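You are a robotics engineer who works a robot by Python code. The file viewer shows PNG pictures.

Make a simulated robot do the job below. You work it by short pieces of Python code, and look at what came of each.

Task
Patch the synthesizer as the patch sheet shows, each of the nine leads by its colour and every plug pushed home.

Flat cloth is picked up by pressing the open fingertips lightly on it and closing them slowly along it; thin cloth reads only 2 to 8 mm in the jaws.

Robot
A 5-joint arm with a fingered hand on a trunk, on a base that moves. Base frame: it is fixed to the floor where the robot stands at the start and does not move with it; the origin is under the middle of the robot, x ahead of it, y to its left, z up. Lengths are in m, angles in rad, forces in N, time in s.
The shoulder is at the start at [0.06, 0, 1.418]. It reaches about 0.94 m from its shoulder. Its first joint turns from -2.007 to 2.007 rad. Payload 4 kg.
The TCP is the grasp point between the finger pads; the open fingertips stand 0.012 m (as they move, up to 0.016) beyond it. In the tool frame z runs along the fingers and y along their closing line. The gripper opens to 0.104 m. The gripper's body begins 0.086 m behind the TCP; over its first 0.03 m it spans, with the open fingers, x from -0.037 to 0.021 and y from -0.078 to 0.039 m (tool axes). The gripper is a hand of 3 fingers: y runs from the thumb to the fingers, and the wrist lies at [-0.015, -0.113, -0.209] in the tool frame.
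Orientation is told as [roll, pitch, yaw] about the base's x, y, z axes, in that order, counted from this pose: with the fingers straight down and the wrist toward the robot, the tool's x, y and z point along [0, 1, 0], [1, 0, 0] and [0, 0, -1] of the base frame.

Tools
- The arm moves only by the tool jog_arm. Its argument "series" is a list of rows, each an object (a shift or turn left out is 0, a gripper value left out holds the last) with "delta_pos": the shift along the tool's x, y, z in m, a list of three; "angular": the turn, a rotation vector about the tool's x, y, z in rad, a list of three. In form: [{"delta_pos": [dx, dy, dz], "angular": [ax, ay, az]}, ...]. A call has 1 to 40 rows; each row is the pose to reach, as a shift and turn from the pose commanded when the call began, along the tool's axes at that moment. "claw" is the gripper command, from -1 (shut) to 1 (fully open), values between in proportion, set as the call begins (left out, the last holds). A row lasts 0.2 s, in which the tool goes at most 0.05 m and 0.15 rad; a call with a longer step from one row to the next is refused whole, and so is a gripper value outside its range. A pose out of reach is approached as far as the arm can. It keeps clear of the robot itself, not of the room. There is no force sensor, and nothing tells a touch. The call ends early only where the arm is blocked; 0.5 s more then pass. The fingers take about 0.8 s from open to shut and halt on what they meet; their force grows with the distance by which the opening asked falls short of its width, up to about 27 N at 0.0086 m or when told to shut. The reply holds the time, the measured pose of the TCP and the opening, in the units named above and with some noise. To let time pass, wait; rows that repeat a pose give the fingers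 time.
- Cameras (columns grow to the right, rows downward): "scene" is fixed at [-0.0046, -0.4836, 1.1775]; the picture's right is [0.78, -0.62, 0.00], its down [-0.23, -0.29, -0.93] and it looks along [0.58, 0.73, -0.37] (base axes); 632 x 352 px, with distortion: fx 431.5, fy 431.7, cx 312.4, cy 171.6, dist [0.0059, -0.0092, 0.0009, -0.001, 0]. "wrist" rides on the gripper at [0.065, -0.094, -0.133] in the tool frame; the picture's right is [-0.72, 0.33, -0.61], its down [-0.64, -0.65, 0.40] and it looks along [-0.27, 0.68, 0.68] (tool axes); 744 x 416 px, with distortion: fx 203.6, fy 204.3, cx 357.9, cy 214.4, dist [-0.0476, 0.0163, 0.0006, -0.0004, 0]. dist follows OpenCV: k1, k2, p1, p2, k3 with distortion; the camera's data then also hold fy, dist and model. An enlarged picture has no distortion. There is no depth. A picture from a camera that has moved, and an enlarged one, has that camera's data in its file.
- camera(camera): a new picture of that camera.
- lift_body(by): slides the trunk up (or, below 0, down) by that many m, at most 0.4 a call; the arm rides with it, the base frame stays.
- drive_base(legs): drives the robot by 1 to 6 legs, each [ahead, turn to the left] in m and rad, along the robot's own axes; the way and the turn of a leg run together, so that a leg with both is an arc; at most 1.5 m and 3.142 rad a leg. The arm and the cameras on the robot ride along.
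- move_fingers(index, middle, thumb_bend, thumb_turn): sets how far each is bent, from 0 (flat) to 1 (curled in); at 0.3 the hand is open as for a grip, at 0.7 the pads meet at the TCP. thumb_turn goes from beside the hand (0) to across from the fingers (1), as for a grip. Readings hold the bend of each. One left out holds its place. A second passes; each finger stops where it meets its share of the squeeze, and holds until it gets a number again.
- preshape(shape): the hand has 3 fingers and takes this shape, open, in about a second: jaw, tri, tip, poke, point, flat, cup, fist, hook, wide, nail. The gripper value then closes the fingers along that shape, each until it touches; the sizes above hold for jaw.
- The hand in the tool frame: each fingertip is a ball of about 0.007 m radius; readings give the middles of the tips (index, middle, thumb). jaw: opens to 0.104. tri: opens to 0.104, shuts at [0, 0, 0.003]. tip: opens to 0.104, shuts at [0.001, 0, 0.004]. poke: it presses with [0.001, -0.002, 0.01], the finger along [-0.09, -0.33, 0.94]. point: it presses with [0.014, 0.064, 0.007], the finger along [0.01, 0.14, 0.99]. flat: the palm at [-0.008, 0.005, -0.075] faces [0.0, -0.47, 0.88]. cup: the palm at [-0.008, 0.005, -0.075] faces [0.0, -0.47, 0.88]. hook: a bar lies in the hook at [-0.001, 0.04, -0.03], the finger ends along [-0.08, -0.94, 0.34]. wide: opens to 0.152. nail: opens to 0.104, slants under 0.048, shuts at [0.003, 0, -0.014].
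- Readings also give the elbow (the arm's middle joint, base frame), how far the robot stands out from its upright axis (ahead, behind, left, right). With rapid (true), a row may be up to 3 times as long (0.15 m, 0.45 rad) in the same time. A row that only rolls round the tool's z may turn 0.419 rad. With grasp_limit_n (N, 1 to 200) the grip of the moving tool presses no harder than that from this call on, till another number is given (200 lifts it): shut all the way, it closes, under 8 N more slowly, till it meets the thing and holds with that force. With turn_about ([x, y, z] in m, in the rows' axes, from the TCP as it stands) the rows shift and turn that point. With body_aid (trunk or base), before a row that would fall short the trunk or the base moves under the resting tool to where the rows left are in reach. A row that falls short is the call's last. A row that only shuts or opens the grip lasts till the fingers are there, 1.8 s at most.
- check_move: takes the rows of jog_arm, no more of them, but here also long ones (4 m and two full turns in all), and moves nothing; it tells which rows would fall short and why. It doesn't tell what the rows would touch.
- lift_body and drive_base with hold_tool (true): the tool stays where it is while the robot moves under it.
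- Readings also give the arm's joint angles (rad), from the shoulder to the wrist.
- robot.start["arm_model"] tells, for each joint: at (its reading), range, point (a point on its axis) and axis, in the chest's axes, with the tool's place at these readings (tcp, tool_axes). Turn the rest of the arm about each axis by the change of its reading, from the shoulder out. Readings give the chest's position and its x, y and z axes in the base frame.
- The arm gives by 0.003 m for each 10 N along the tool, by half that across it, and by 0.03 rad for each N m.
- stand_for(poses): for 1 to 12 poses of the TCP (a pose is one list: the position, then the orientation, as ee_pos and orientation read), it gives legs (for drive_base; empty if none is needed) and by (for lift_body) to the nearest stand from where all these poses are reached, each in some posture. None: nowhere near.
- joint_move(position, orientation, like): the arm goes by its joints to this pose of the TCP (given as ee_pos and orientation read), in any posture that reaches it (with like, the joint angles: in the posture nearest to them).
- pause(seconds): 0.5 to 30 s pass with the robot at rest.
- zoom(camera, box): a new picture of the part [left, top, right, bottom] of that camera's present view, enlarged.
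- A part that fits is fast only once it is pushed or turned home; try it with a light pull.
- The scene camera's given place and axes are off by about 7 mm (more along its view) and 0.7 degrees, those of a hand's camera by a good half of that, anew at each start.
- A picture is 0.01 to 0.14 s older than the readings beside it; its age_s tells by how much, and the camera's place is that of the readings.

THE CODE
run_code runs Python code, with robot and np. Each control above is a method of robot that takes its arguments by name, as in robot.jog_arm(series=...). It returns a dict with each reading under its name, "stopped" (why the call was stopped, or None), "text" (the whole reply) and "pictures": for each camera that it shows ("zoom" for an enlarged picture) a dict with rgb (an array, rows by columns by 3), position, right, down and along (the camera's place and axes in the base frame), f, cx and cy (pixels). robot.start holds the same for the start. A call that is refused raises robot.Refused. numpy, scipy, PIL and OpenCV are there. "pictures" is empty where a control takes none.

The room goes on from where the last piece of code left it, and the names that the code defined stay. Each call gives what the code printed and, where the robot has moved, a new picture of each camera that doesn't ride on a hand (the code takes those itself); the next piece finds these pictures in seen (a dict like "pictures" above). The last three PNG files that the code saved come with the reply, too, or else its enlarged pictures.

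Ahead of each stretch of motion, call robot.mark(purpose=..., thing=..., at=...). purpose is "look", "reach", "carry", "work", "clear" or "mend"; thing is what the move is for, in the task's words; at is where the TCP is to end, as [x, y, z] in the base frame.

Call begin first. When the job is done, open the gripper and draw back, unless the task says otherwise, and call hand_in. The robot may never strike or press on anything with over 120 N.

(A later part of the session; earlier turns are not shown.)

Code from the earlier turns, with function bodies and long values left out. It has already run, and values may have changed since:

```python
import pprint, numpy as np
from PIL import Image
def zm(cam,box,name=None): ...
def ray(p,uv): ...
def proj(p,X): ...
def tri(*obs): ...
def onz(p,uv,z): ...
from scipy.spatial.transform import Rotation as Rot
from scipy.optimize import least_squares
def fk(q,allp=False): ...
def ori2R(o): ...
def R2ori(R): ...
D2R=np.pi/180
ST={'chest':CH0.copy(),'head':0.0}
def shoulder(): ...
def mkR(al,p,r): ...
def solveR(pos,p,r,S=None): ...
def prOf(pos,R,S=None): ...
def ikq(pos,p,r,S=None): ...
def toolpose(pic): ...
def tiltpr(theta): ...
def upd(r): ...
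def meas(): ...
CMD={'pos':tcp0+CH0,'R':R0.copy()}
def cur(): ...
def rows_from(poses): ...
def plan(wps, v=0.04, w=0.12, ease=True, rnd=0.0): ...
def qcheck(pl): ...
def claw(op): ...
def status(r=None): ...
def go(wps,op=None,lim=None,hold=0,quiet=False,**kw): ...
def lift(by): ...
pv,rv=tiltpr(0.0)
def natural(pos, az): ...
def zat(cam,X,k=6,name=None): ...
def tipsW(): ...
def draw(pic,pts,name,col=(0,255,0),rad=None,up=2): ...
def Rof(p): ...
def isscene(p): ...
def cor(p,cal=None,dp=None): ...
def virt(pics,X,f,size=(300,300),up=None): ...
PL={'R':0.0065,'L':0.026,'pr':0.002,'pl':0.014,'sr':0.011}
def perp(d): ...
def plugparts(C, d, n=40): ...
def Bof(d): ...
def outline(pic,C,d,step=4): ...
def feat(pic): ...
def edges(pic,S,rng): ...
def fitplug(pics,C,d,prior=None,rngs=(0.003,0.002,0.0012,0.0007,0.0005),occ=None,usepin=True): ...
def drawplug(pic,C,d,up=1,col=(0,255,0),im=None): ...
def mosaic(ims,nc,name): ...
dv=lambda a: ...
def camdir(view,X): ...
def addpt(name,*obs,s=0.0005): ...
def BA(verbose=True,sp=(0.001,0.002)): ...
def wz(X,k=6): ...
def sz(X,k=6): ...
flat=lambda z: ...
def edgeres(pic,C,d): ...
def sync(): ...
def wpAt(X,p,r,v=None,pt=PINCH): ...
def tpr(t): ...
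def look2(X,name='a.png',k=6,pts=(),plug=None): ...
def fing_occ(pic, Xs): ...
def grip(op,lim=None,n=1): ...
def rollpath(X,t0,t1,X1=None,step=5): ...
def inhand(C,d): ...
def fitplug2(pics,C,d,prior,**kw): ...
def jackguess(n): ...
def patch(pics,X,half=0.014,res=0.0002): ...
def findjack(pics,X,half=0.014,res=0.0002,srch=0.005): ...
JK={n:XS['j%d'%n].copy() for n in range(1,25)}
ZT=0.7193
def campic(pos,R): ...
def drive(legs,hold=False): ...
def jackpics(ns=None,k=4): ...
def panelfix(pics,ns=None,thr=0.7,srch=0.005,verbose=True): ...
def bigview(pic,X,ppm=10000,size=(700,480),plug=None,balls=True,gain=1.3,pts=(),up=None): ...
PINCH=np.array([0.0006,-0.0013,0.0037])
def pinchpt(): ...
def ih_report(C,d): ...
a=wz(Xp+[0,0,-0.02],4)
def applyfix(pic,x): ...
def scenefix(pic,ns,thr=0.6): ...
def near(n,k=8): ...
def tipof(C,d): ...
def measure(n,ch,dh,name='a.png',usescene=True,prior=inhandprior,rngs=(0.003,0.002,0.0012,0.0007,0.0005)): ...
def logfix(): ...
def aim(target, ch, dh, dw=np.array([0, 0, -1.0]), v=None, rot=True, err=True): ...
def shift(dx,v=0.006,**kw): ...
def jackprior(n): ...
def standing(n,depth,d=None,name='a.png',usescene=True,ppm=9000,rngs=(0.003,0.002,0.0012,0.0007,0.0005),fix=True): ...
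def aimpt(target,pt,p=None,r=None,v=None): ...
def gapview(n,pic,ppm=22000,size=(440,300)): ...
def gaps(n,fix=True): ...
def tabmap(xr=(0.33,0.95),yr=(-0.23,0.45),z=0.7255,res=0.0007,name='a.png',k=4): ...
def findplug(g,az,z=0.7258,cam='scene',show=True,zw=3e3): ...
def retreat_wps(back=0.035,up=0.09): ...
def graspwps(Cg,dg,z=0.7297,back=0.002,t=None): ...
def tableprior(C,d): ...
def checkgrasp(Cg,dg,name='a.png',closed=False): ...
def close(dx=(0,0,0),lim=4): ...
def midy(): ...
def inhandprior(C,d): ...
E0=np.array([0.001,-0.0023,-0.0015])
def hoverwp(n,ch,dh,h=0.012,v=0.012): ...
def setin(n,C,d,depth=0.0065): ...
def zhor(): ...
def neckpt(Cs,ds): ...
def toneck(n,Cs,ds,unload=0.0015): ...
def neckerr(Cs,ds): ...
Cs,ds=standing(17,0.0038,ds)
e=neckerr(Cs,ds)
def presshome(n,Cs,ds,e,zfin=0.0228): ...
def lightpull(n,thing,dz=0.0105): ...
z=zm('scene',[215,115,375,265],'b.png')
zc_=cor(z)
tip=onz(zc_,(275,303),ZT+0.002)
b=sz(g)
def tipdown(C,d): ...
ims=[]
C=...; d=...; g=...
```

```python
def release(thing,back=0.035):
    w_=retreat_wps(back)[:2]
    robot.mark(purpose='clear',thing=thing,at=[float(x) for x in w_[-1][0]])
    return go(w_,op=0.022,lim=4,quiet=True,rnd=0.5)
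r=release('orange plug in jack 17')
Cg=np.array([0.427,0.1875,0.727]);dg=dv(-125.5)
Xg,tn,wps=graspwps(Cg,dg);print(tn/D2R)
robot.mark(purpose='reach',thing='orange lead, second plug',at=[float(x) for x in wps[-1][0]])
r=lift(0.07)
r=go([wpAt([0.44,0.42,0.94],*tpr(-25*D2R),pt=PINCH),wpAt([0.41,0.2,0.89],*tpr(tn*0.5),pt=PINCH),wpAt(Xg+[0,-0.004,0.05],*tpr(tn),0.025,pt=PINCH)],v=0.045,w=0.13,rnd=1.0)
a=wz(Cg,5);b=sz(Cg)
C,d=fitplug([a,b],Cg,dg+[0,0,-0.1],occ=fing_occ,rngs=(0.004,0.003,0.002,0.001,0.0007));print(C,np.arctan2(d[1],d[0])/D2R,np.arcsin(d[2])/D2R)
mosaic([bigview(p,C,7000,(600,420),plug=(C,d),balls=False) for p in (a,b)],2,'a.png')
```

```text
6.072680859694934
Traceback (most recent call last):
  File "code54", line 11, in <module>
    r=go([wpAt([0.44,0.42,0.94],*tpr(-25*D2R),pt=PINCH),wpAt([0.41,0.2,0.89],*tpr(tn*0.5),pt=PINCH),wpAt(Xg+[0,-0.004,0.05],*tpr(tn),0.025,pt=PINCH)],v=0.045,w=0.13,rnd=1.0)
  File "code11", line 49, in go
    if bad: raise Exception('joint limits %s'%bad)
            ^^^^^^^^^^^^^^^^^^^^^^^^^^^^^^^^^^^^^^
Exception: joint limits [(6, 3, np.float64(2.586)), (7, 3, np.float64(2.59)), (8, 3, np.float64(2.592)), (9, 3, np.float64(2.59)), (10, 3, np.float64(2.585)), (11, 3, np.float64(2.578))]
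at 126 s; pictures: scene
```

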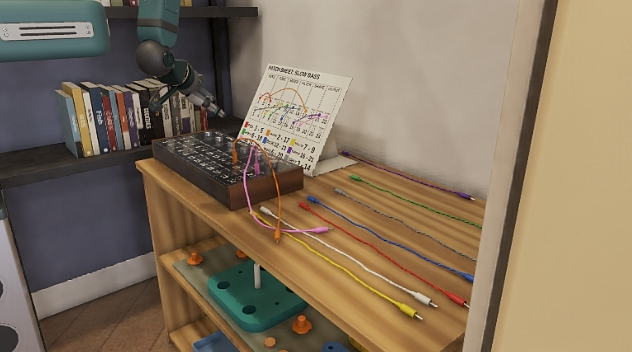

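```python
print(cur())
r=go([wpAt([0.455,0.42,0.915],*tpr(-28*D2R),pt=PINCH),wpAt([0.43,0.2,0.875],*tpr(tn*0.5),pt=PINCH),wpAt(Xg+[0,-0.004,0.05],*tpr(tn),0.025,pt=PINCH)],v=0.045,w=0.13,rnd=1.0)
a=wz(Cg,5);b=sz(Cg)
C,d=fitplug([a,b],Cg,dg+[0,0,-0.1],occ=fing_occ,rngs=(0.004,0.003,0.002,0.001,0.0007));print(C,np.arctan2(d[1],d[0])/D2R,np.arcsin(d[2])/D2R)
mosaic([bigview(p,C,7000,(600,420),plug=(C,d),balls=False) for p in (a,b)],2,'a.png')
```

```text
(array([0.4803, 0.5231, 0.9223]), np.float64(0.5602590710085658), np.float64(-1.0452858775902072))
t 130.8 stopped None open 0.0206 bend [0.61, 0.93, 0.62, 1.0] chest [0.0359, 0.3379, 1.2876]
 cmd [0.4286 0.1836 0.7833] meas [0.4295 0.1824 0.7841] err mm [ 0.9091 -1.1781  0.7563] rot mrad [-7.7329 -1.9835  6.2899] ee-meas [-0.4374  0.4154 -1.3717]
 tips [[0.0001, 0.0187, 0.0043], [-0.0089, -0.0045, -0.048], [0.0003, -0.0189, 0.0032]]
[0.4268 0.1871 0.7288] -125.4942700401648 -5.679450658512797
at 131 s; pictures: scene, a.png
```

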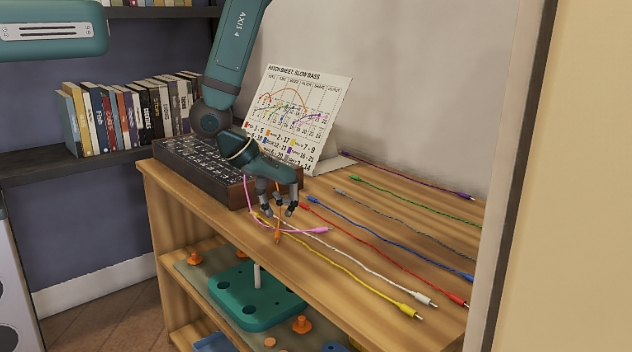

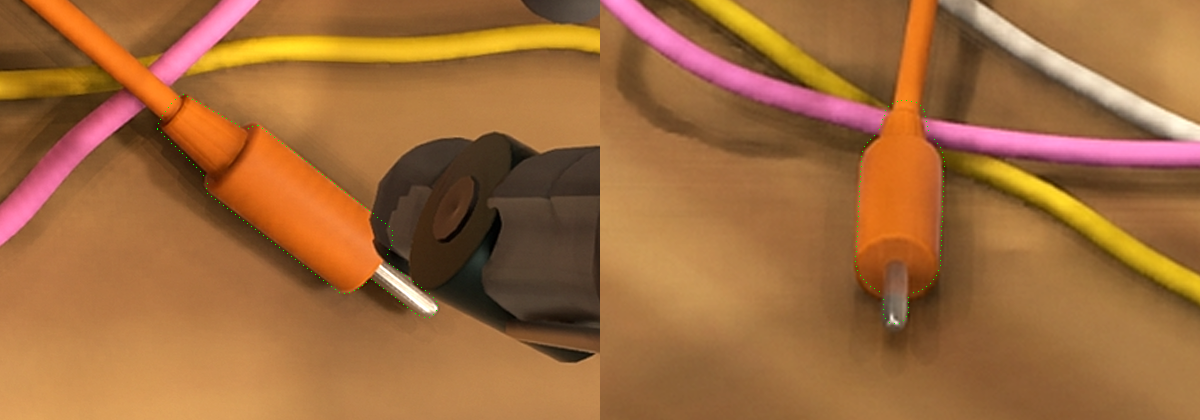

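```python
Cg=np.array([0.4268,0.1872,0.7275]);dg=dv(-125.5)
Xg,tn,wps=graspwps(Cg-E0*[1,1,0]*0.6+0.0007*dv(145),dg,z=0.7300)
r=go(wps[1:],op=0.018,v=0.02,rnd=0.5)
r=close([0,0,0],lim=2)
Xp=ST['P']+ST['R']@PINCH
C,d,ch,dh=checkgrasp(Cg,dg,closed=True)
```

```text
t 132.1 stopped None open 0.0188 bend [0.63, 0.93, 0.63, 1.0] chest [0.0359, 0.3379, 1.2876]
 cmd [0.4273 0.189  0.7336] meas [0.4273 0.1878 0.7352] err mm [-0.0067 -1.2545  1.5447] rot mrad [-6.1134 -0.1002  3.0377] ee-meas [ 0.6469  0.8163 -1.0569]
 tips [[-0.0002, 0.0159, 0.0044], [-0.0089, -0.0036, -0.0464], [0.0002, -0.0169, 0.003]]
t 133.9 stopped None open 0.0079 bend [0.66, 0.95, 0.66, 1.0] chest [0.0359, 0.3379, 1.2876]
 cmd [0.4273 0.189  0.7336] meas [0.4273 0.1877 0.7356] err mm [-0.0095 -1.3694  1.9541] rot mrad [-6.1416 -0.224   2.8352] ee-meas [ 0.6497  0.8312 -1.1662]
 tips [[0.0012, 0.0099, 0.0037], [-0.009, -0.0031, -0.0511], [-0.0003, -0.0122, 0.004]]
in hand: theta -90.7 skew -0.1 along 1.6 out 1.9 y 0.2
chest tilt 0.0 0.0 plug [0.4261 0.1879 0.7299] pinch [0.4268 0.1892 0.7319]
at 134 s; pictures: scene, a.png
```

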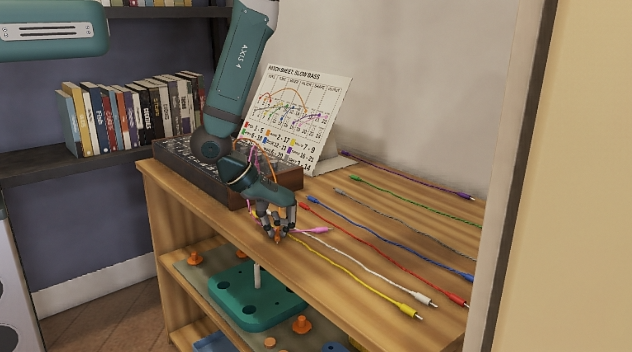

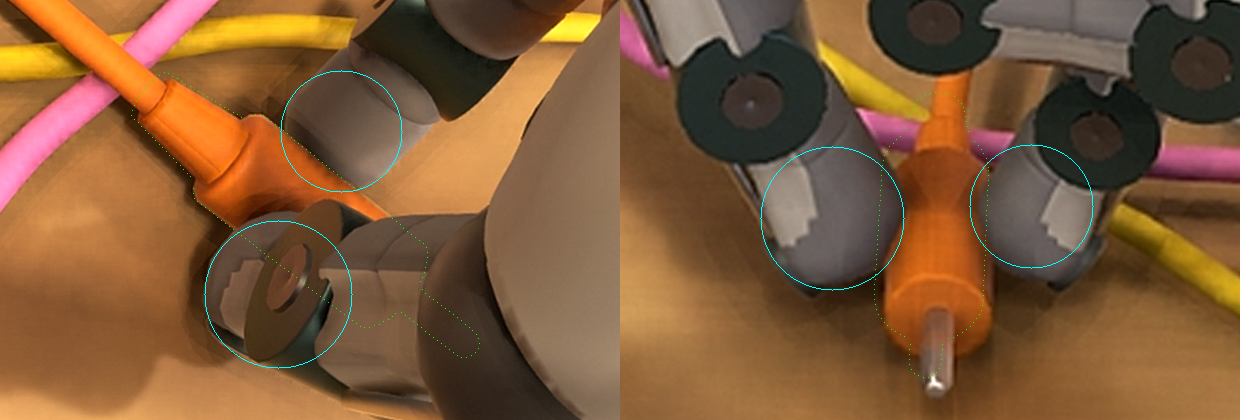

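```python
Xp=CMD['pos']+CMD['R']@PINCH
robot.mark(purpose='work',thing='orange plug, turned in the pinch',at=[float(x) for x in Xp])
r=go(rollpath(Xp,tn,-47*D2R),w=0.125)
Xt=ST['P']+ST['R']@PINCH;d0=ST['R']@np.array([-0.7,0,0.7]);C0=Xt+0.0015*d0-[0,0,0.0035]
a=wz(Xt);b=sz(Xt)
C,d=fitplug([a,b],C0,d0,prior=lambda C,d:0.2*np.array(inhandprior(C,d)),occ=fing_occ);ch,dh=ih_report(C,d)
mosaic([bigview(p,Xt,9000,(620,420),plug=(C,d)) for p in (a,b)],2,'a.png')
```

```text
t 137.0 stopped None open 0.0077 bend [0.66, 0.95, 0.66, 1.0] chest [0.0357, 0.338, 1.2876]
 cmd [0.427  0.1932 0.733 ] meas [0.4277 0.1911 0.7337] err mm [ 0.6975 -2.178   0.7124] rot mrad [-1.3503  2.5889  2.2918] ee-meas [-0.0215  1.6396 -0.5746]
 tips [[0.0012, 0.0099, 0.0037], [-0.009, -0.0031, -0.0511], [0.0001, -0.0107, 0.0022]]
in hand: theta -39.9 skew -2.0 along 2.3 out 4.5 y 1.0
at 137 s; pictures: scene, a.png
```

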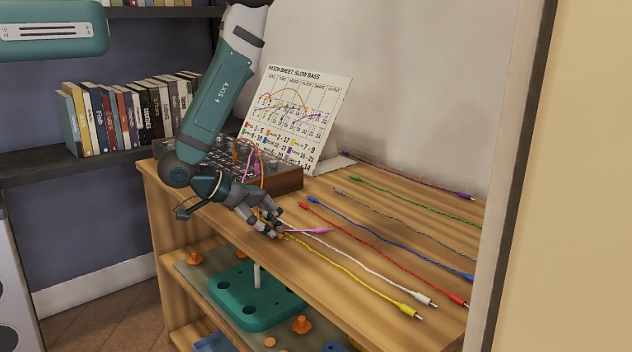

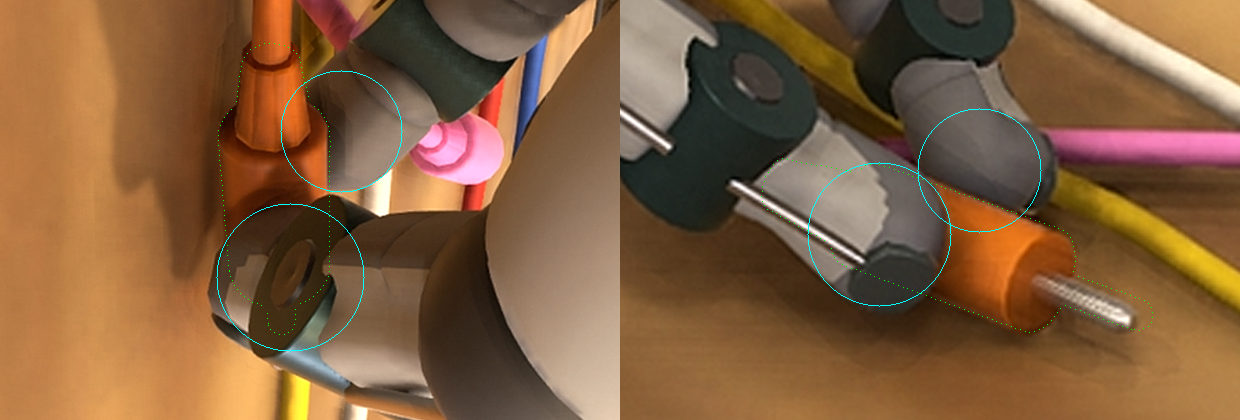

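```python
ch=PINCH+np.array([0.002,0,0.004]);dh=np.array([-np.sin(42*D2R),0,np.cos(42*D2R)])
hv=hoverwp(2,ch,dh);print(hv)
robot.mark(purpose='carry',thing='orange plug to jack 2',at=[float(x) for x in hv[0]])
Xp=CMD['pos']+CMD['R']@PINCH;_,p_,r_=cur()
wps=[wpAt(Xp+[0.003,0.005,0.035],p_,r_,0.02,pt=PINCH),wpAt([0.47,0.24,0.87],*tpr(-35*D2R),pt=PINCH),wpAt([0.50,0.36,1.02],58*D2R,-20*D2R,pt=PINCH),wpAt([0.46,0.56,1.05],70*D2R,15*D2R,pt=PINCH),wpAt([0.46,0.72,0.98],58*D2R,35*D2R,pt=PINCH)]
r=go(wps,op=0,lim=4,v=0.04,w=0.12,rnd=1.0)
z=zm('scene',[140,20,370,250],'a.png')
Image.fromarray(ST['wpic']['rgb']).save('b.png')
```

```text
(array([0.5002, 0.7647, 0.8238]), np.float64(0.6353977129248296), np.float64(0.9816004824294049), 0.012)
t 141.9 stopped None open 0.0 bend [0.69, 0.98, 0.7, 1.0] chest [0.0359, 0.3381, 1.2876]
 cmd [0.4622 0.7188 0.9831] meas [0.4602 0.7188 0.9817] err mm [-1.984  -0.007  -1.3715] rot mrad [-1.3796 -1.8434  3.5065] ee-meas [-0.324  -0.3119  0.5942]
 tips [[0.0021, 0.0048, 0.0037], [-0.0087, -0.0027, -0.0545], [0.0006, -0.0063, 0.0027]]
at 142 s; pictures: scene, a.png, b.png
```

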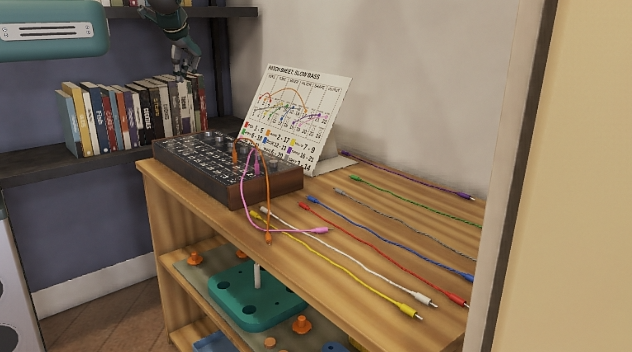

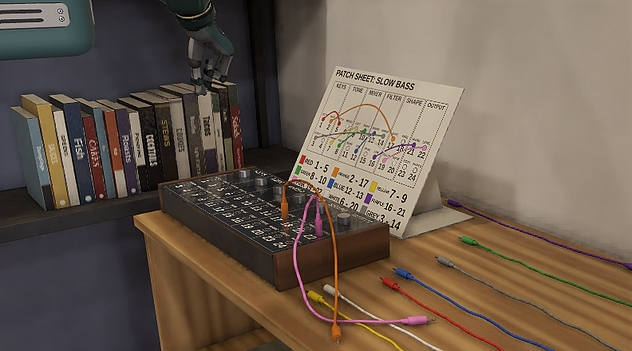

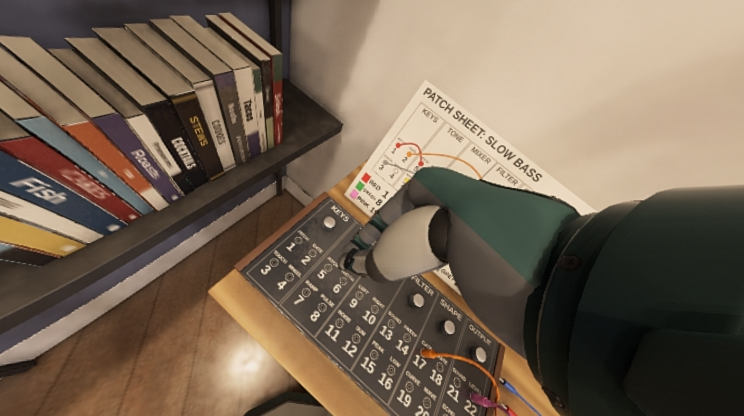

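```python
robot.mark(purpose='mend',thing='orange plug, to be picked up again',at=[0.42,0.19,0.80])
r=robot.preshape(shape='nail');upd(r);print(r['fingertips'],r['bend'],r['opening'])
r=go([wpAt([0.45,0.45,0.95],55*D2R,10*D2R,pt=PINCH),wpAt([0.42,0.20,0.88],pv,0.15,pt=PINCH),wpAt([0.415,0.19,0.80],pv,0.2,0.03,pt=PINCH)],op=0.020,lim=4,v=0.045,w=0.13,rnd=1.0)
Xt=ST['P']+ST['R']@np.array([0,0,-0.012]);a=wz(Xt,5);b=sz(Xt)
mosaic([bigview(p,Xt,7500,(700,560)) for p in (a,b)],2,'a.png')
T=tabmap(yr=(0.0,0.45),xr=(0.33,0.75),name='b.png')
```

```text
[[0.0003, 0.0524, 0.004], [-0.009, -0.0047, -0.0479], [0.0001, -0.0559, 0.0025]] [0.33, 0.93, 0.32, 0.97] 0.0961
t 146.9 stopped None open 0.0204 bend [0.72, 0.93, 0.5, 1.0] chest [0.0358, 0.3379, 1.2876]
 cmd [0.4154 0.1884 0.8036] meas [0.4174 0.1866 0.804 ] err mm [ 1.9566 -1.7803  0.3718] rot mrad [-3.7296 -0.8243  1.426 ] ee-meas [-1.6784  0.1174 -0.8609]
 tips [[0.0031, 0.0171, -0.0136], [-0.0092, -0.0038, -0.0471], [0.0031, -0.0183, -0.0153]]
at 147 s; pictures: scene, a.png, b.png
```

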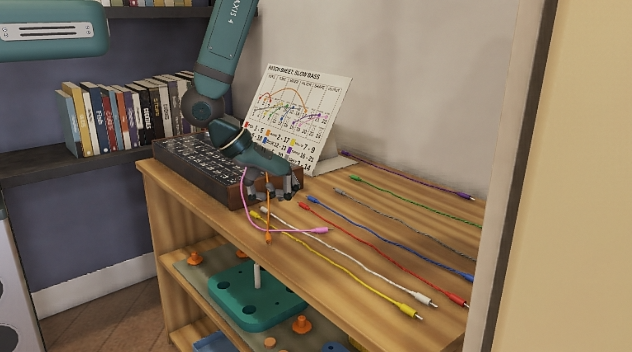

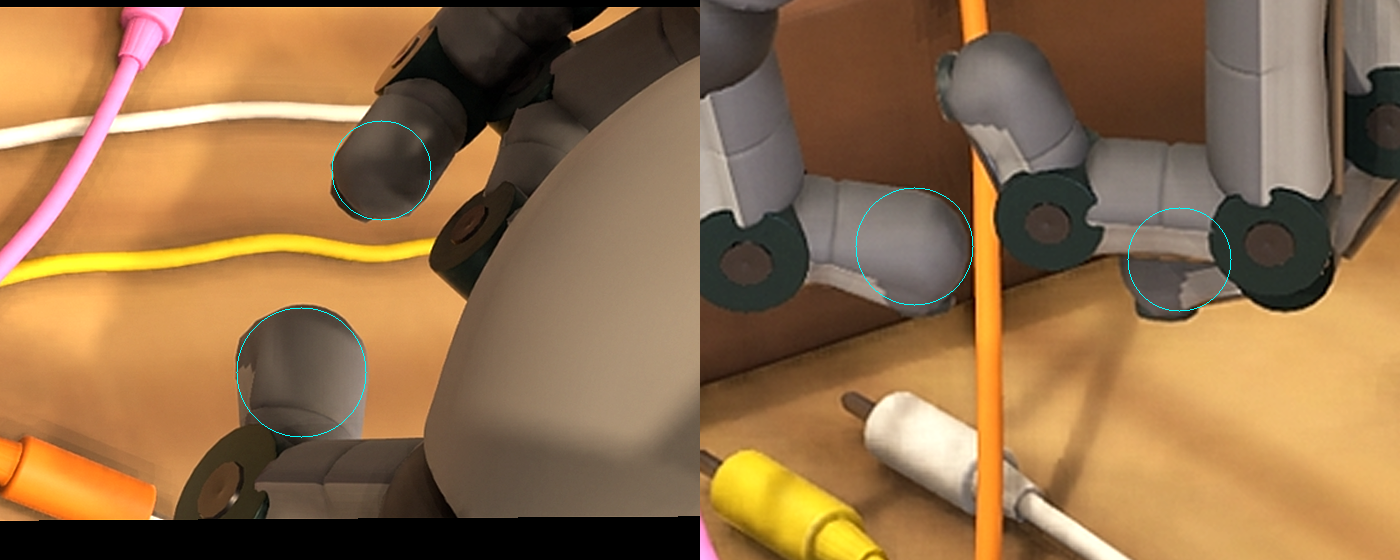

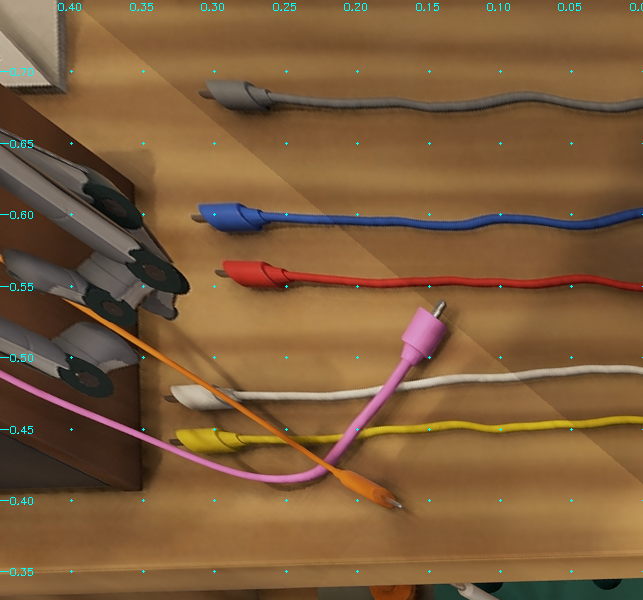

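```python
r=robot.preshape(shape='tip');upd(r);status(r)
g=np.array([0.408,0.190,0.727]);a=wz(g,5);b=sz(g)
C,d=fitplug([b],g,dv(-120)+[0,0,-0.1],prior=lambda C,d:[(C[2]-0.7272)*3e3],rngs=(0.005,0.004,0.003,0.002,0.001,0.0007));print(C,np.arctan2(d[1],d[0])/D2R,np.arcsin(d[2])/D2R)
C,d=fitplug([a,b],C,d,occ=fing_occ,rngs=(0.003,0.002,0.001,0.0007));print(C,np.arctan2(d[1],d[0])/D2R,np.arcsin(d[2])/D2R)
mosaic([bigview(p,C,7000,(600,420),plug=(C,d),balls=False) for p in (a,b)],2,'a.png')
```

```text
t 147.8 stopped None open 0.091 bend [0.32, 0.93, 0.34, 0.97] chest [0.0359, 0.3379, 1.2876]
 cmd [0.4154 0.1884 0.8036] meas [0.4173 0.1865 0.8041] err mm [ 1.8617 -1.9096  0.4934] rot mrad [-4.0437 -0.633   1.7601] ee-meas [-1.5834  0.1467 -0.8825]
 tips [[0.0005, 0.0569, 0.0022], [-0.0092, -0.0038, -0.0471], [0.002, -0.0554, 0.0031]]
[0.4056 0.1886 0.7272] -118.43775705322068 3.7179380017275716
[0.4057 0.1884 0.7287] -118.57722921297301 0.8023239001290138
at 148 s; pictures: scene, a.png
```

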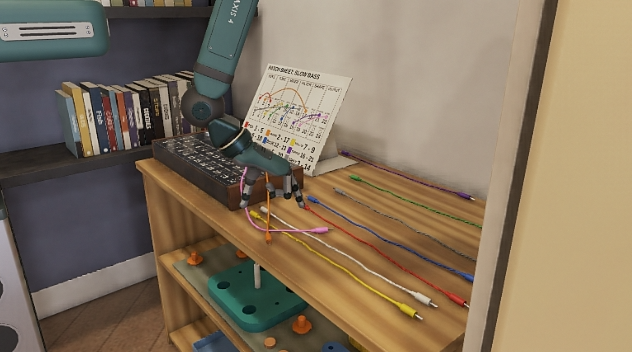

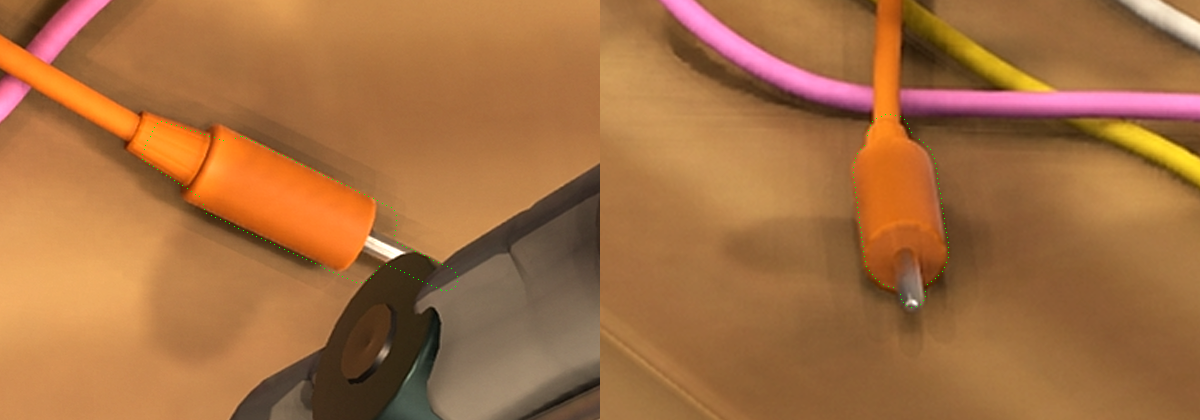

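```python
def fitscore(pics,C,d,occ=fing_occ):
    s=[]
    for pic in pics:
        sc=pic['f']/((C-pic['position'])@pic['along']);S,B=outline(pic,C,d,max(2,sc*0.0007));S=S[S[:,7]<2]
        if occ is not None: S=S[~occ(pic,C+S[:,:3]@B.T)]
        if len(S)<3: continue
        off,w=edges(pic,S,max(0.0006*sc,2.0));s.append(w*np.exp(-0.5*(off/max(0.00025*sc,1))**2))
    return float(np.mean(np.concatenate(s)))
def multifit(pics,C,d,prior=None,occ=fing_occ,offs=(-0.003,0,0.003),rngs=(0.003,0.002,0.001,0.0006),verbose=False):
    R_=[]
    for o in offs:
        C1,d1=fitplug(pics,C+o*d,d,prior=prior,occ=occ,rngs=rngs);R_.append((fitscore(pics,C1,d1,occ),C1,d1))
        if verbose: print(round(R_[-1][0],3),C1,np.arctan2(d1[1],d1[0])/D2R,np.arcsin(d1[2])/D2R)
    return max(R_,key=lambda t:t[0])[1:]
C1,d1=multifit([a],np.array([0.406,0.189,0.7265]),dv(-119),prior=lambda C,d:[(C[2]-0.7265)*3e3,d[2]*10],verbose=True)
C2,d2=multifit([a,b],C1,d1,verbose=True)
mosaic([bigview(p,C1,7000,(600,420),plug=pl_,balls=False) for pl_ in ((C1,d1),(C2,d2)) for p in (a,b)],2,'a.png')
```

```text
0.811 [0.4079 0.1904 0.7264] -117.68051617407035 -1.8842755724140634
0.823 [0.4079 0.1905 0.7264] -117.7417832640776 -1.6594049551624963
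0.665 [0.4061 0.1871 0.7264] -116.93129751128286 -4.431319905016752
0.673 [0.4076 0.191  0.7275] -117.98268085742757 -0.8771707902863412
0.671 [0.4077 0.191  0.7275] -118.00809731760165 -0.9107757783515585
0.648 [0.4057 0.1883 0.7287] -118.62479125264213 0.7809368998574832
at 148 s; pictures: a.png
```

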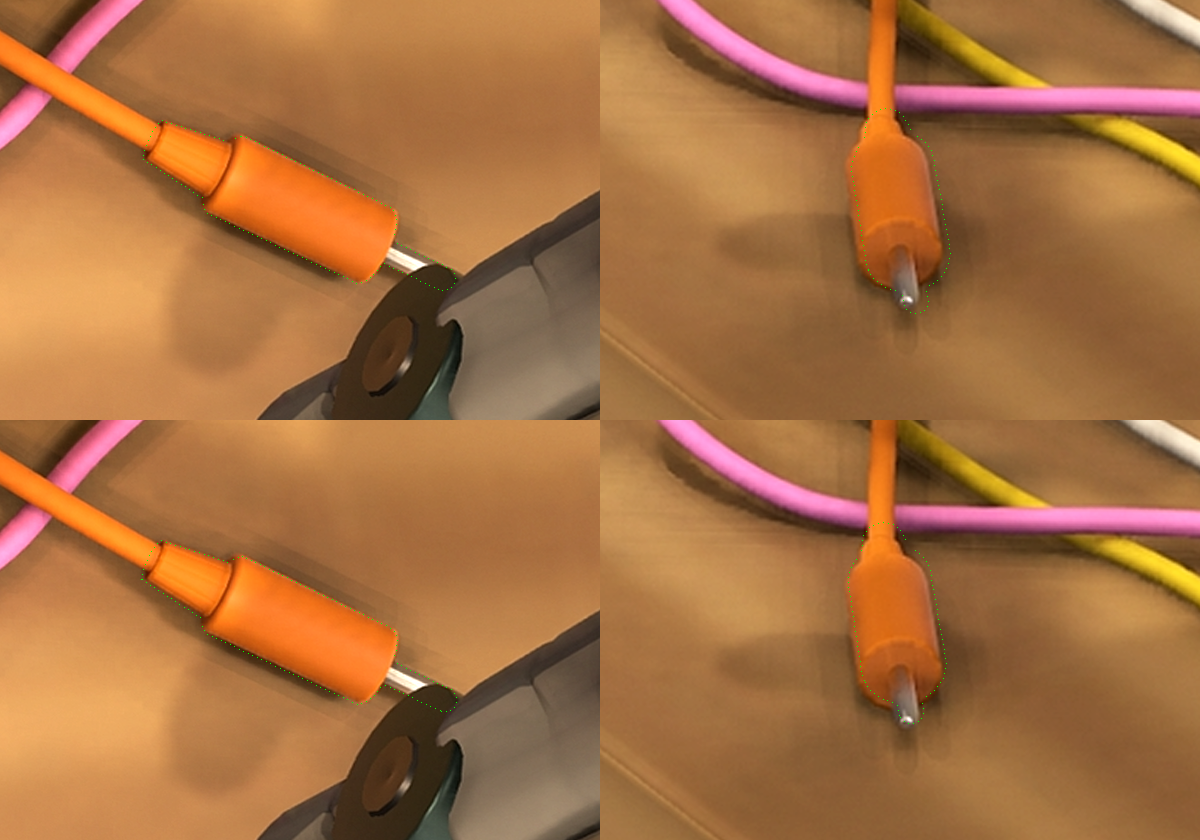

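```python
Cg=np.array([0.4077,0.191,0.7258]);dg=dv(-118)
Xg,tn,wps=graspwps(Cg+[-0.0014,0.0019,0],dg,z=0.7275,back=0.003)
robot.mark(purpose='reach',thing='orange lead, second plug',at=[float(x) for x in wps[-1][0]])
r=go(wps,op=0.019,v=0.012,rnd=0.5)
def ballfit(pic):
    return bigview(pic,ST['P']+ST['R']@PINCH,13000,(800,460),up=[0,0,1])
Xp=ST['P']+ST['R']@PINCH;print(r['chest axes'],Xp)
b=sz(Xp);Image.fromarray(drawplug(virt([b],Xp,np.linalg.norm(Xp-b['position'])*13000,(800,460),up=[0,0,1]),Cg,dg,im=ballfit(b))).save('a.png')
```

```text
t 150.0 stopped None open 0.02 bend [0.63, 0.93, 0.62, 1.0] chest [0.0359, 0.338, 1.2876]
 cmd [0.4086 0.1944 0.7312] meas [0.4087 0.1927 0.7326] err mm [ 0.1265 -1.6241  1.3643] rot mrad [-6.6409 -4.1588  4.5399] ee-meas [ 0.5225  0.6573 -0.2566]
 tips [[-0.0001, 0.0153, 0.0043], [-0.0095, -0.0039, -0.0479], [0.0003, -0.0166, 0.0025]]
[[1.0, -0.0093, 0.0], [0.0093, 1.0, -0.0001], [0.0, 0.0001, 1.0]] [0.4078 0.1939 0.7289]
at 150 s; pictures: scene, a.png
```

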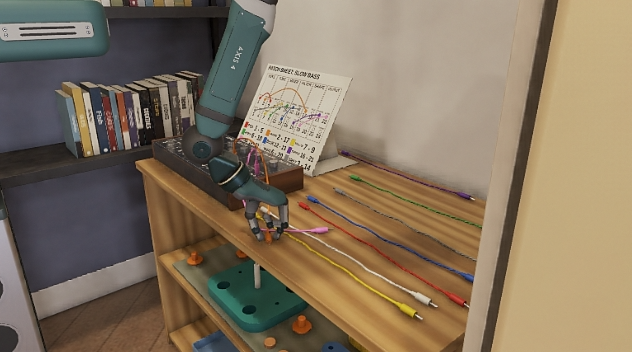

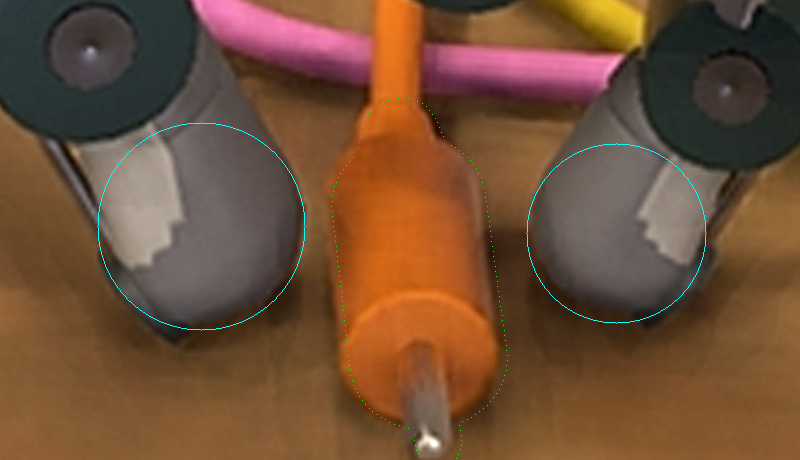

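```python
r=close([0,0,-0.0007],lim=2)
print(r['chest axes'][0][2])
Xp=CMD['pos']+CMD['R']@PINCH
robot.mark(purpose='work',thing='orange plug, turned in the pinch',at=[float(x) for x in Xp])
r=go(rollpath(Xp,tn,-48*D2R),w=0.125)
print(r['chest axes'][0][2])
def seat(th,name='a.png',along=0.003):
    Xt=ST['P']+ST['R']@PINCH;d0=ST['R']@np.array([np.sin(th),0,np.cos(th)]);o=ST['R']@np.array([-np.cos(th),0,np.sin(th)])*np.sign(th)
    a=wz(Xt);b=sz(Xt)
    C,d=multifit([a],Xt+along*d0+0.003*o,d0,prior=inhandprior);ch,dh=ih_report(C,d)
    mosaic([bigview(p,Xt,9000,(620,420),plug=(C,d)) for p in (a,b)],2,name);return C,d,ch,dh
C,d,ch,dh=seat(-42*D2R)
```

```text
t 151.1 stopped None open 0.0094 bend [0.67, 0.95, 0.66, 1.0] chest [0.0358, 0.3379, 1.2876]
 cmd [0.4086 0.1944 0.7305] meas [0.4088 0.1921 0.7326] err mm [ 0.2822 -2.2264  2.0823] rot mrad [-7.6313 -6.1015  3.6096] ee-meas [-0.3332 -0.3405 -0.6746]
 tips [[0.0006, 0.0103, 0.0039], [-0.009, -0.0044, -0.0503], [-0.0002, -0.0129, 0.003]]
0.0
t 154.0 stopped None open 0.0072 bend [0.66, 0.96, 0.66, 1.0] chest [0.0356, 0.3381, 1.2876]
 cmd [0.4079 0.1982 0.7297] meas [0.4078 0.1977 0.7319] err mm [-0.1121 -0.5271  2.222 ] rot mrad [-2.3135 -1.6094  2.4861] ee-meas [ 0.2005 -0.2975  0.3566]
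 tips [[0.0008, 0.0108, 0.0041], [-0.009, -0.0041, -0.0512], [-0.0004, -0.0127, 0.0031]]
0.0002
in hand: theta -40.0 skew -0.1 along 4.3 out 1.8 y 0.4
at 154 s; pictures: scene, a.png
```

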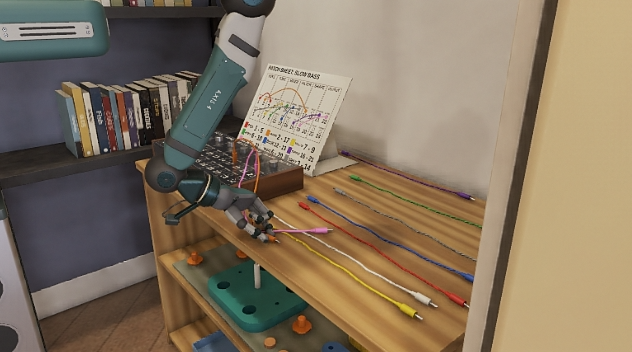

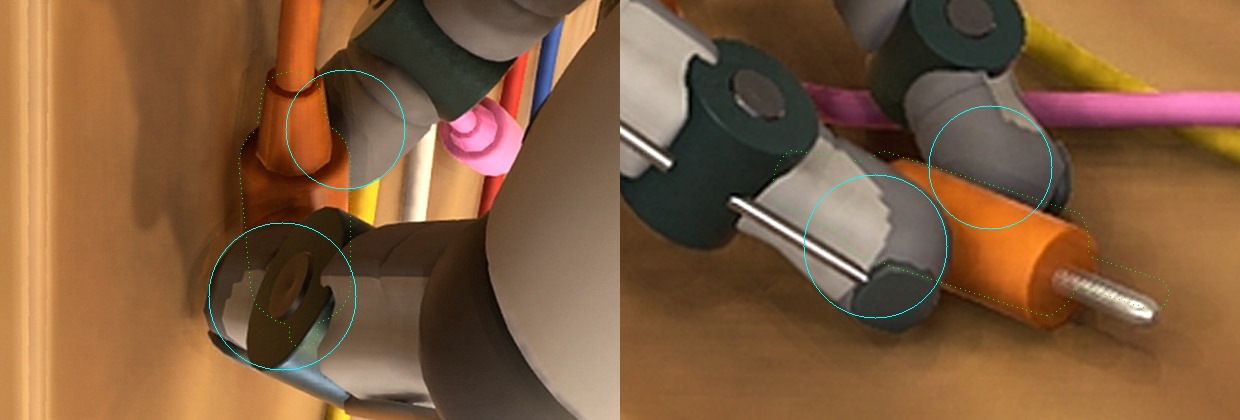

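```python
hv=hoverwp(2,ch,dh)
robot.mark(purpose='carry',thing='orange plug to jack 2',at=[float(x) for x in hv[0]])
P_,p_,r_=cur()
r=go([(P_+[0.002,0.004,0.012],p_,r_)],op=0,lim=7,v=0.004,quiet=True)
r=lift(0.10);status(r)
C,d,ch,dh=seat(-40*D2R,along=0.004)
```

```text
t 156.9 stopped None open 0.0075 bend [0.67, 0.98, 0.66, 1.0] chest [0.0355, 0.3383, 1.3882]
 cmd [0.4099 0.2022 0.8417] meas [0.4107 0.2013 0.8416] err mm [ 0.7454 -0.9646 -0.1249] rot mrad [ 0.8952 -3.1569 -2.5632] ee-meas [-0.857   0.24    0.9034]
 tips [[0.0007, 0.0096, 0.0042], [-0.0089, -0.0033, -0.0538], [-0.0007, -0.0137, 0.0036]]
in hand: theta -42.1 skew -0.2 along 2.6 out 2.9 y -0.7
at 157 s; pictures: scene, a.png
```

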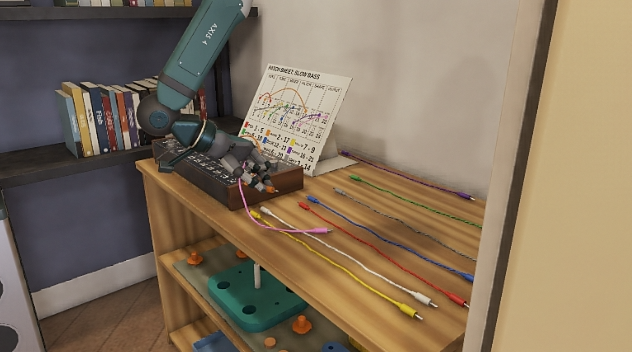

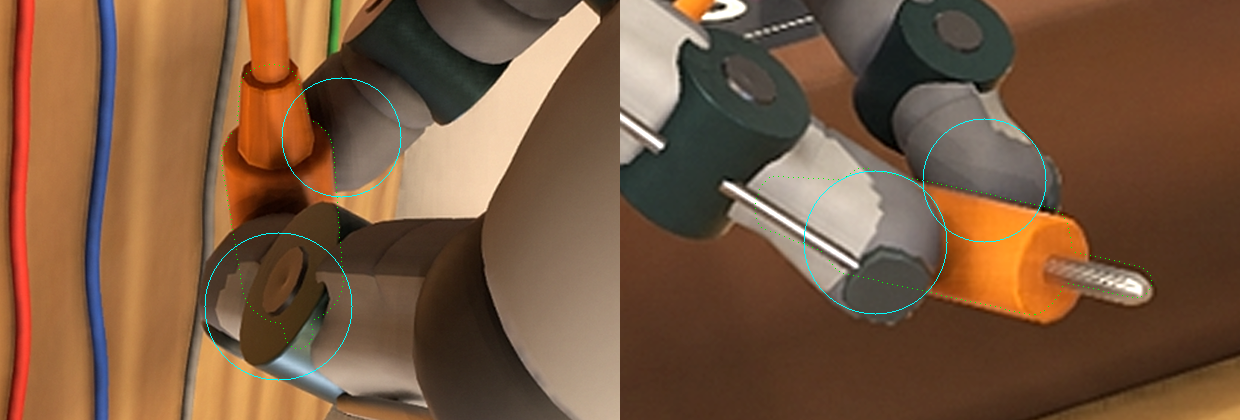

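```python
wps=[wpAt([0.43,0.26,0.915],*tpr(-15*D2R),pt=PINCH),wpAt([0.435,0.37,0.96],*tpr(28*D2R),pt=PINCH),wpAt([0.425,0.52,0.965],*tpr(40*D2R),pt=PINCH),wpAt([0.44,0.67,0.93],*tpr(42*D2R),pt=PINCH)]
r=go(wps,v=0.035,w=0.11,rnd=1.0)
C,d,ch,dh=seat(-42*D2R,along=0.003)
z=zm('scene',[140,60,330,200],'b.png')
Image.fromarray(ST['wpic']['rgb']).save('c.png')
```

```text
t 162.8 stopped None open 0.0054 bend [0.67, 1.0, 0.67, 1.0] chest [0.0354, 0.3385, 1.3881]
 cmd [0.4412 0.667  0.9323] meas [0.4416 0.6662 0.9304] err mm [ 0.3878 -0.8165 -1.9056] rot mrad [-4.9462  3.3976  0.8756] ee-meas [-2.3585  1.4924 -0.7425]
 tips [[0.0007, 0.0096, 0.0042], [-0.0076, -0.0034, -0.0568], [0.001, -0.0116, 0.0026]]
in hand: theta -47.9 skew -0.1 along 3.5 out 3.7 y 0.3
at 163 s; pictures: scene, a.png, b.png, c.png
```

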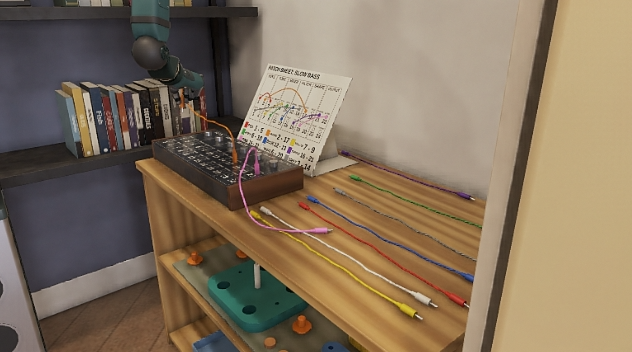

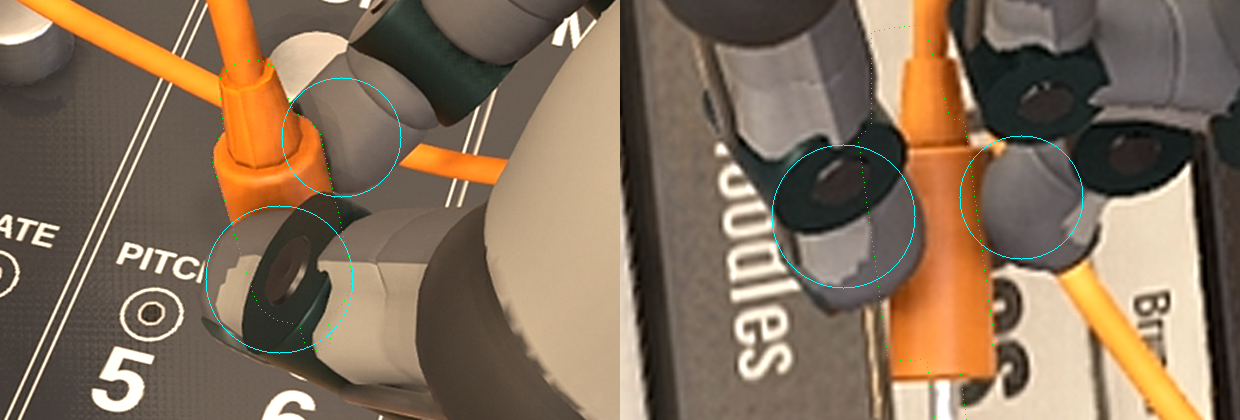

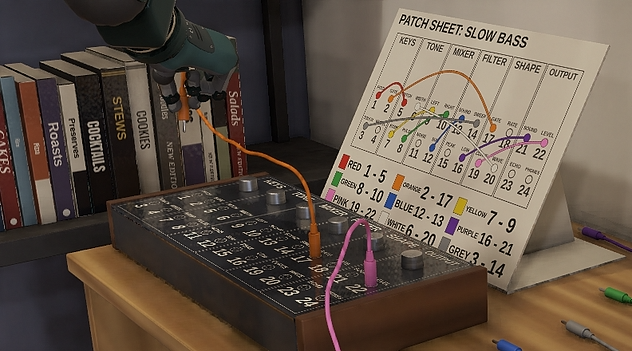

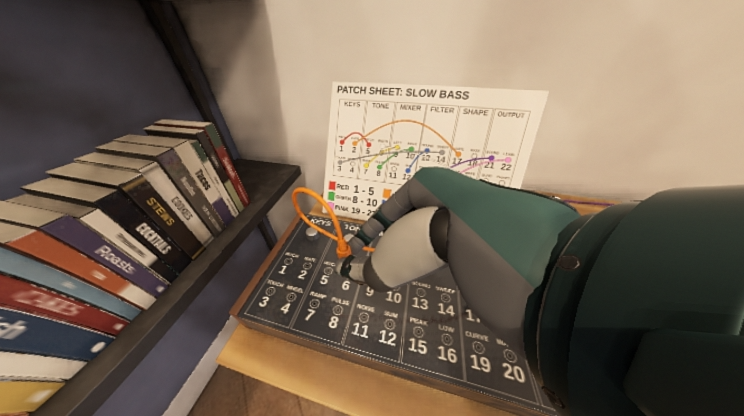

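```python
hv=hoverwp(2,ch,dh,h=0.012)
r=go([(hv[0]+[-0.008,-0.01,0.035],hv[1],hv[2],0.03),hv],v=0.03,w=0.11,rnd=0.8)
C,d,ch,dh=measure(2,ch,dh,rngs=(0.004,0.003,0.002,0.0012,0.0007,0.0005));logfix()
print(scenefix(sz(JK[5]),[1,2,3,4,5,6,7,8])*1e3)
```

```text
t 165.1 stopped None open 0.0047 bend [0.66, 0.98, 0.67, 1.0] chest [0.0354, 0.3386, 1.3881]
 cmd [0.4995 0.7649 0.8254] meas [0.4977 0.7639 0.8234] err mm [-1.8668 -0.9893 -1.9689] rot mrad [-5.8916  2.0054  3.4501] ee-meas [-0.2642  1.0123 -0.995 ]
 tips [[0.0007, 0.0093, 0.0054], [-0.0073, -0.0031, -0.0552], [0.001, -0.0116, 0.0026]]
panelfix [1, 4, 3, 7, 6, 8, 11] mm/mrad [ 1.632  -2.5353 -1.9591  1.1901 -0.6671 -1.5681] rms 0.039021388197040166
wrist only: tip-jack mm [-1.3599 -1.2072  9.6399] d [ 0.0008 -0.0232 -0.9997]
in hand: theta -48.9 skew 0.1 along 3.3 out 4.4 y 0.1
both: tip-jack mm [-0.4734 -0.686   9.4944] d [ 0.0237 -0.0094 -0.9997]
in hand: theta -48.1 skew 1.4 along 3.6 out 4.6 y 0.4
[[-0.0607 -0.0557]
 [ 0.1552  0.1432]
 [ 0.0099  0.1411]
 [ 0.0672  0.0783]
 [ 0.0633  0.055 ]]
at 165 s; pictures: scene, a.png
```

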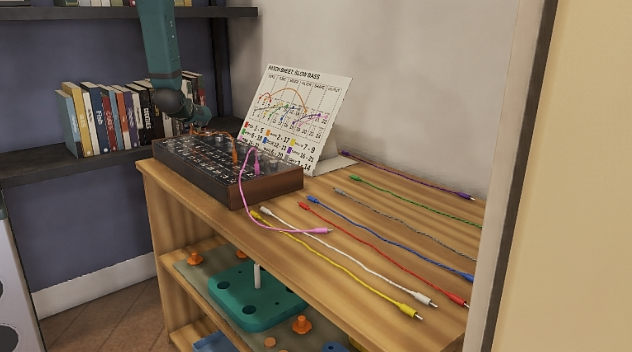

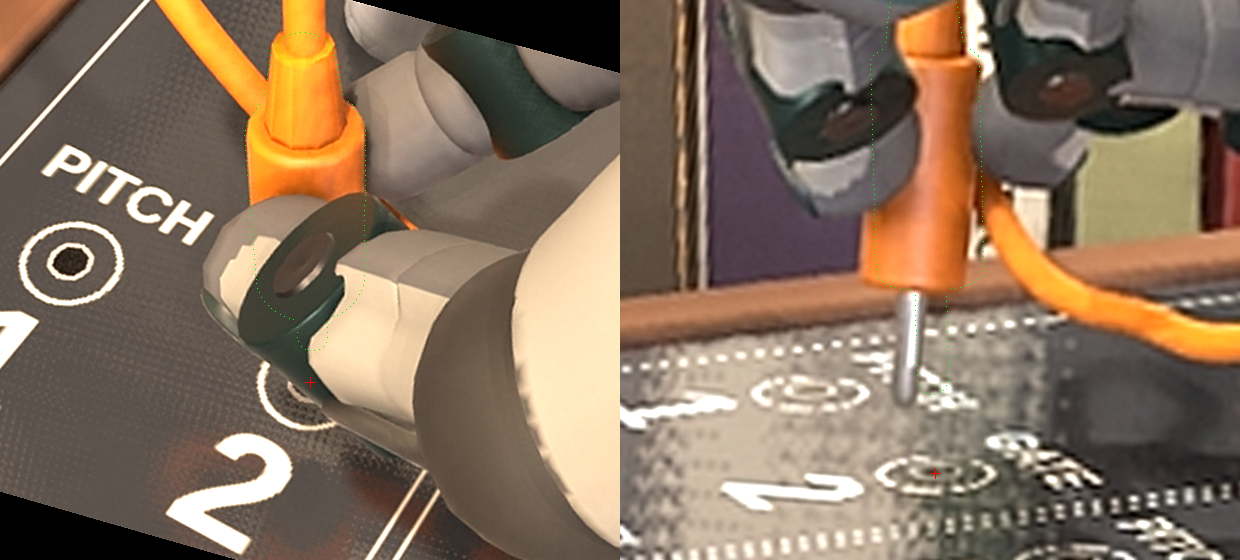

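```python
def fitplug(pics,C,d,prior=None,rngs=(0.003,0.002,0.0012,0.0007,0.0005),occ=None,usepin=True,wts=None):
    C=np.array(C,float);d=np.array(d,float)/np.linalg.norm(d);h=PL['L']/2
    for rg in rngs:
        data=[]
        for ip,pic in enumerate(pics):
            sc=pic['f']/((C-pic['position'])@pic['along'])
            S,B=outline(pic,C,d,max(1.5,sc*0.0006));S=S[(S[:,7]<2)|(S[:,2]>-h-PL['sr']+0.0004)]
            if occ is not None: S=S[~occ(pic,C+S[:,:3]@B.T)]
            if len(S)<3: continue
            off,w=edges(pic,S,max(rg*sc,2.0));w=w*np.where(S[:,7]==2,0.7,1)*(5000/sc)**0.7*(1 if wts is None else wts[ip])
            data.append((pic,S,S[:,3:5]+off[:,None]*S[:,5:7],w,sc))
        def un(x):
            Bn=Rot.from_rotvec(B[:,:2]@x[3:]).as_matrix()@B;return C+x[:3]*1e-3,Bn
        def res(x):
            Cn,Bn=un(x);out=[]
            for pic,S,E,w,sc in data:
                e=((proj(pic,Cn+S[:,:3]@Bn.T)-E)*S[:,5:7]).sum(1);s0=max(0.7,rg*sc*0.25)
                out.append(w*np.sign(e)*np.sqrt(np.log1p((e/s0)**2))*s0)
            if prior: out.append(np.atleast_1d(prior(Cn,Bn[:,2])))
            return np.concatenate(out)
        x=least_squares(res,np.zeros(5),x_scale=[1,1,1,.05,.05]).x;C,Bn=un(x);d=Bn[:,2]
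    return C,d
VIEW={}
def show2(n,C,d,name='a.png',Xv=None):
    a,b=ST['ab']
    if Xv is None: Xv=(tipof(C,d)+C)/2 if tipof(C,d)[2]<0.79 else (C+JK[n])/2
    VIEW['a'],VIEW['b']=[virt([p],Xv,np.linalg.norm(Xv-p['position'])*9000,(620,560),up=[0,0,1]) for p in (a,b)]
    mosaic([bigview(p,Xv,9000,(620,560),plug=(C,d),balls=False,pts=[JK[n]],up=[0,0,1],gain=1.3) for p in (a,b)],2,name)
def refit(n,C,d,tips={},pw=0.1,rngs=(0.0015,0.001,0.0007,0.0005)):
    # tips: my reading of the pin's tip in the last shown pair, {'a':(u,v),'b':(u,v)} in mosaic pixels
    a,b=ST['ab'];rays=[ray(VIEW[k],(u-(620 if k=='b' else 0),v)) for k,(u,v) in tips.items()]
    def pr(C,d,w=1):
        out=list(pw*np.array(inhandprior(C,d))*[1,0.3]);t=tipof(C,d)
        for o,dr in rays: v=t-o;out+=list((v-dr*(v@dr))*1e3*20*w)
        return out
    if rays: C,d=fitplug([a,b],C,d,prior=lambda C,d:pr(C,d,5),occ=fing_occ,rngs=(0.002,0.002))
    C,d=fitplug([a,b],C,d,prior=lambda C,d:pr(C,d,0.3),occ=fing_occ,rngs=rngs)
    print('refit: tip-jack mm',(tipof(C,d)-JK[n])*1e3,'d',d,'score %.2f %.2f'%(fitscore([a],C,d),fitscore([b],C,d)));c,dd=ih_report(C,d);show2(n,C,d);return C,d,c,dd
show2(2,C,d)
C,d,ch,dh=refit(2,C,d,{'b':(906,406)})
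```

```text
refit: tip-jack mm [-5.2158 -3.587   9.2946] d [-0.1155 -0.0955 -0.9887] score 0.79 0.76
in hand: theta -53.3 skew -6.5 along 3.7 out 4.2 y -0.2
at 165 s; pictures: a.png
```

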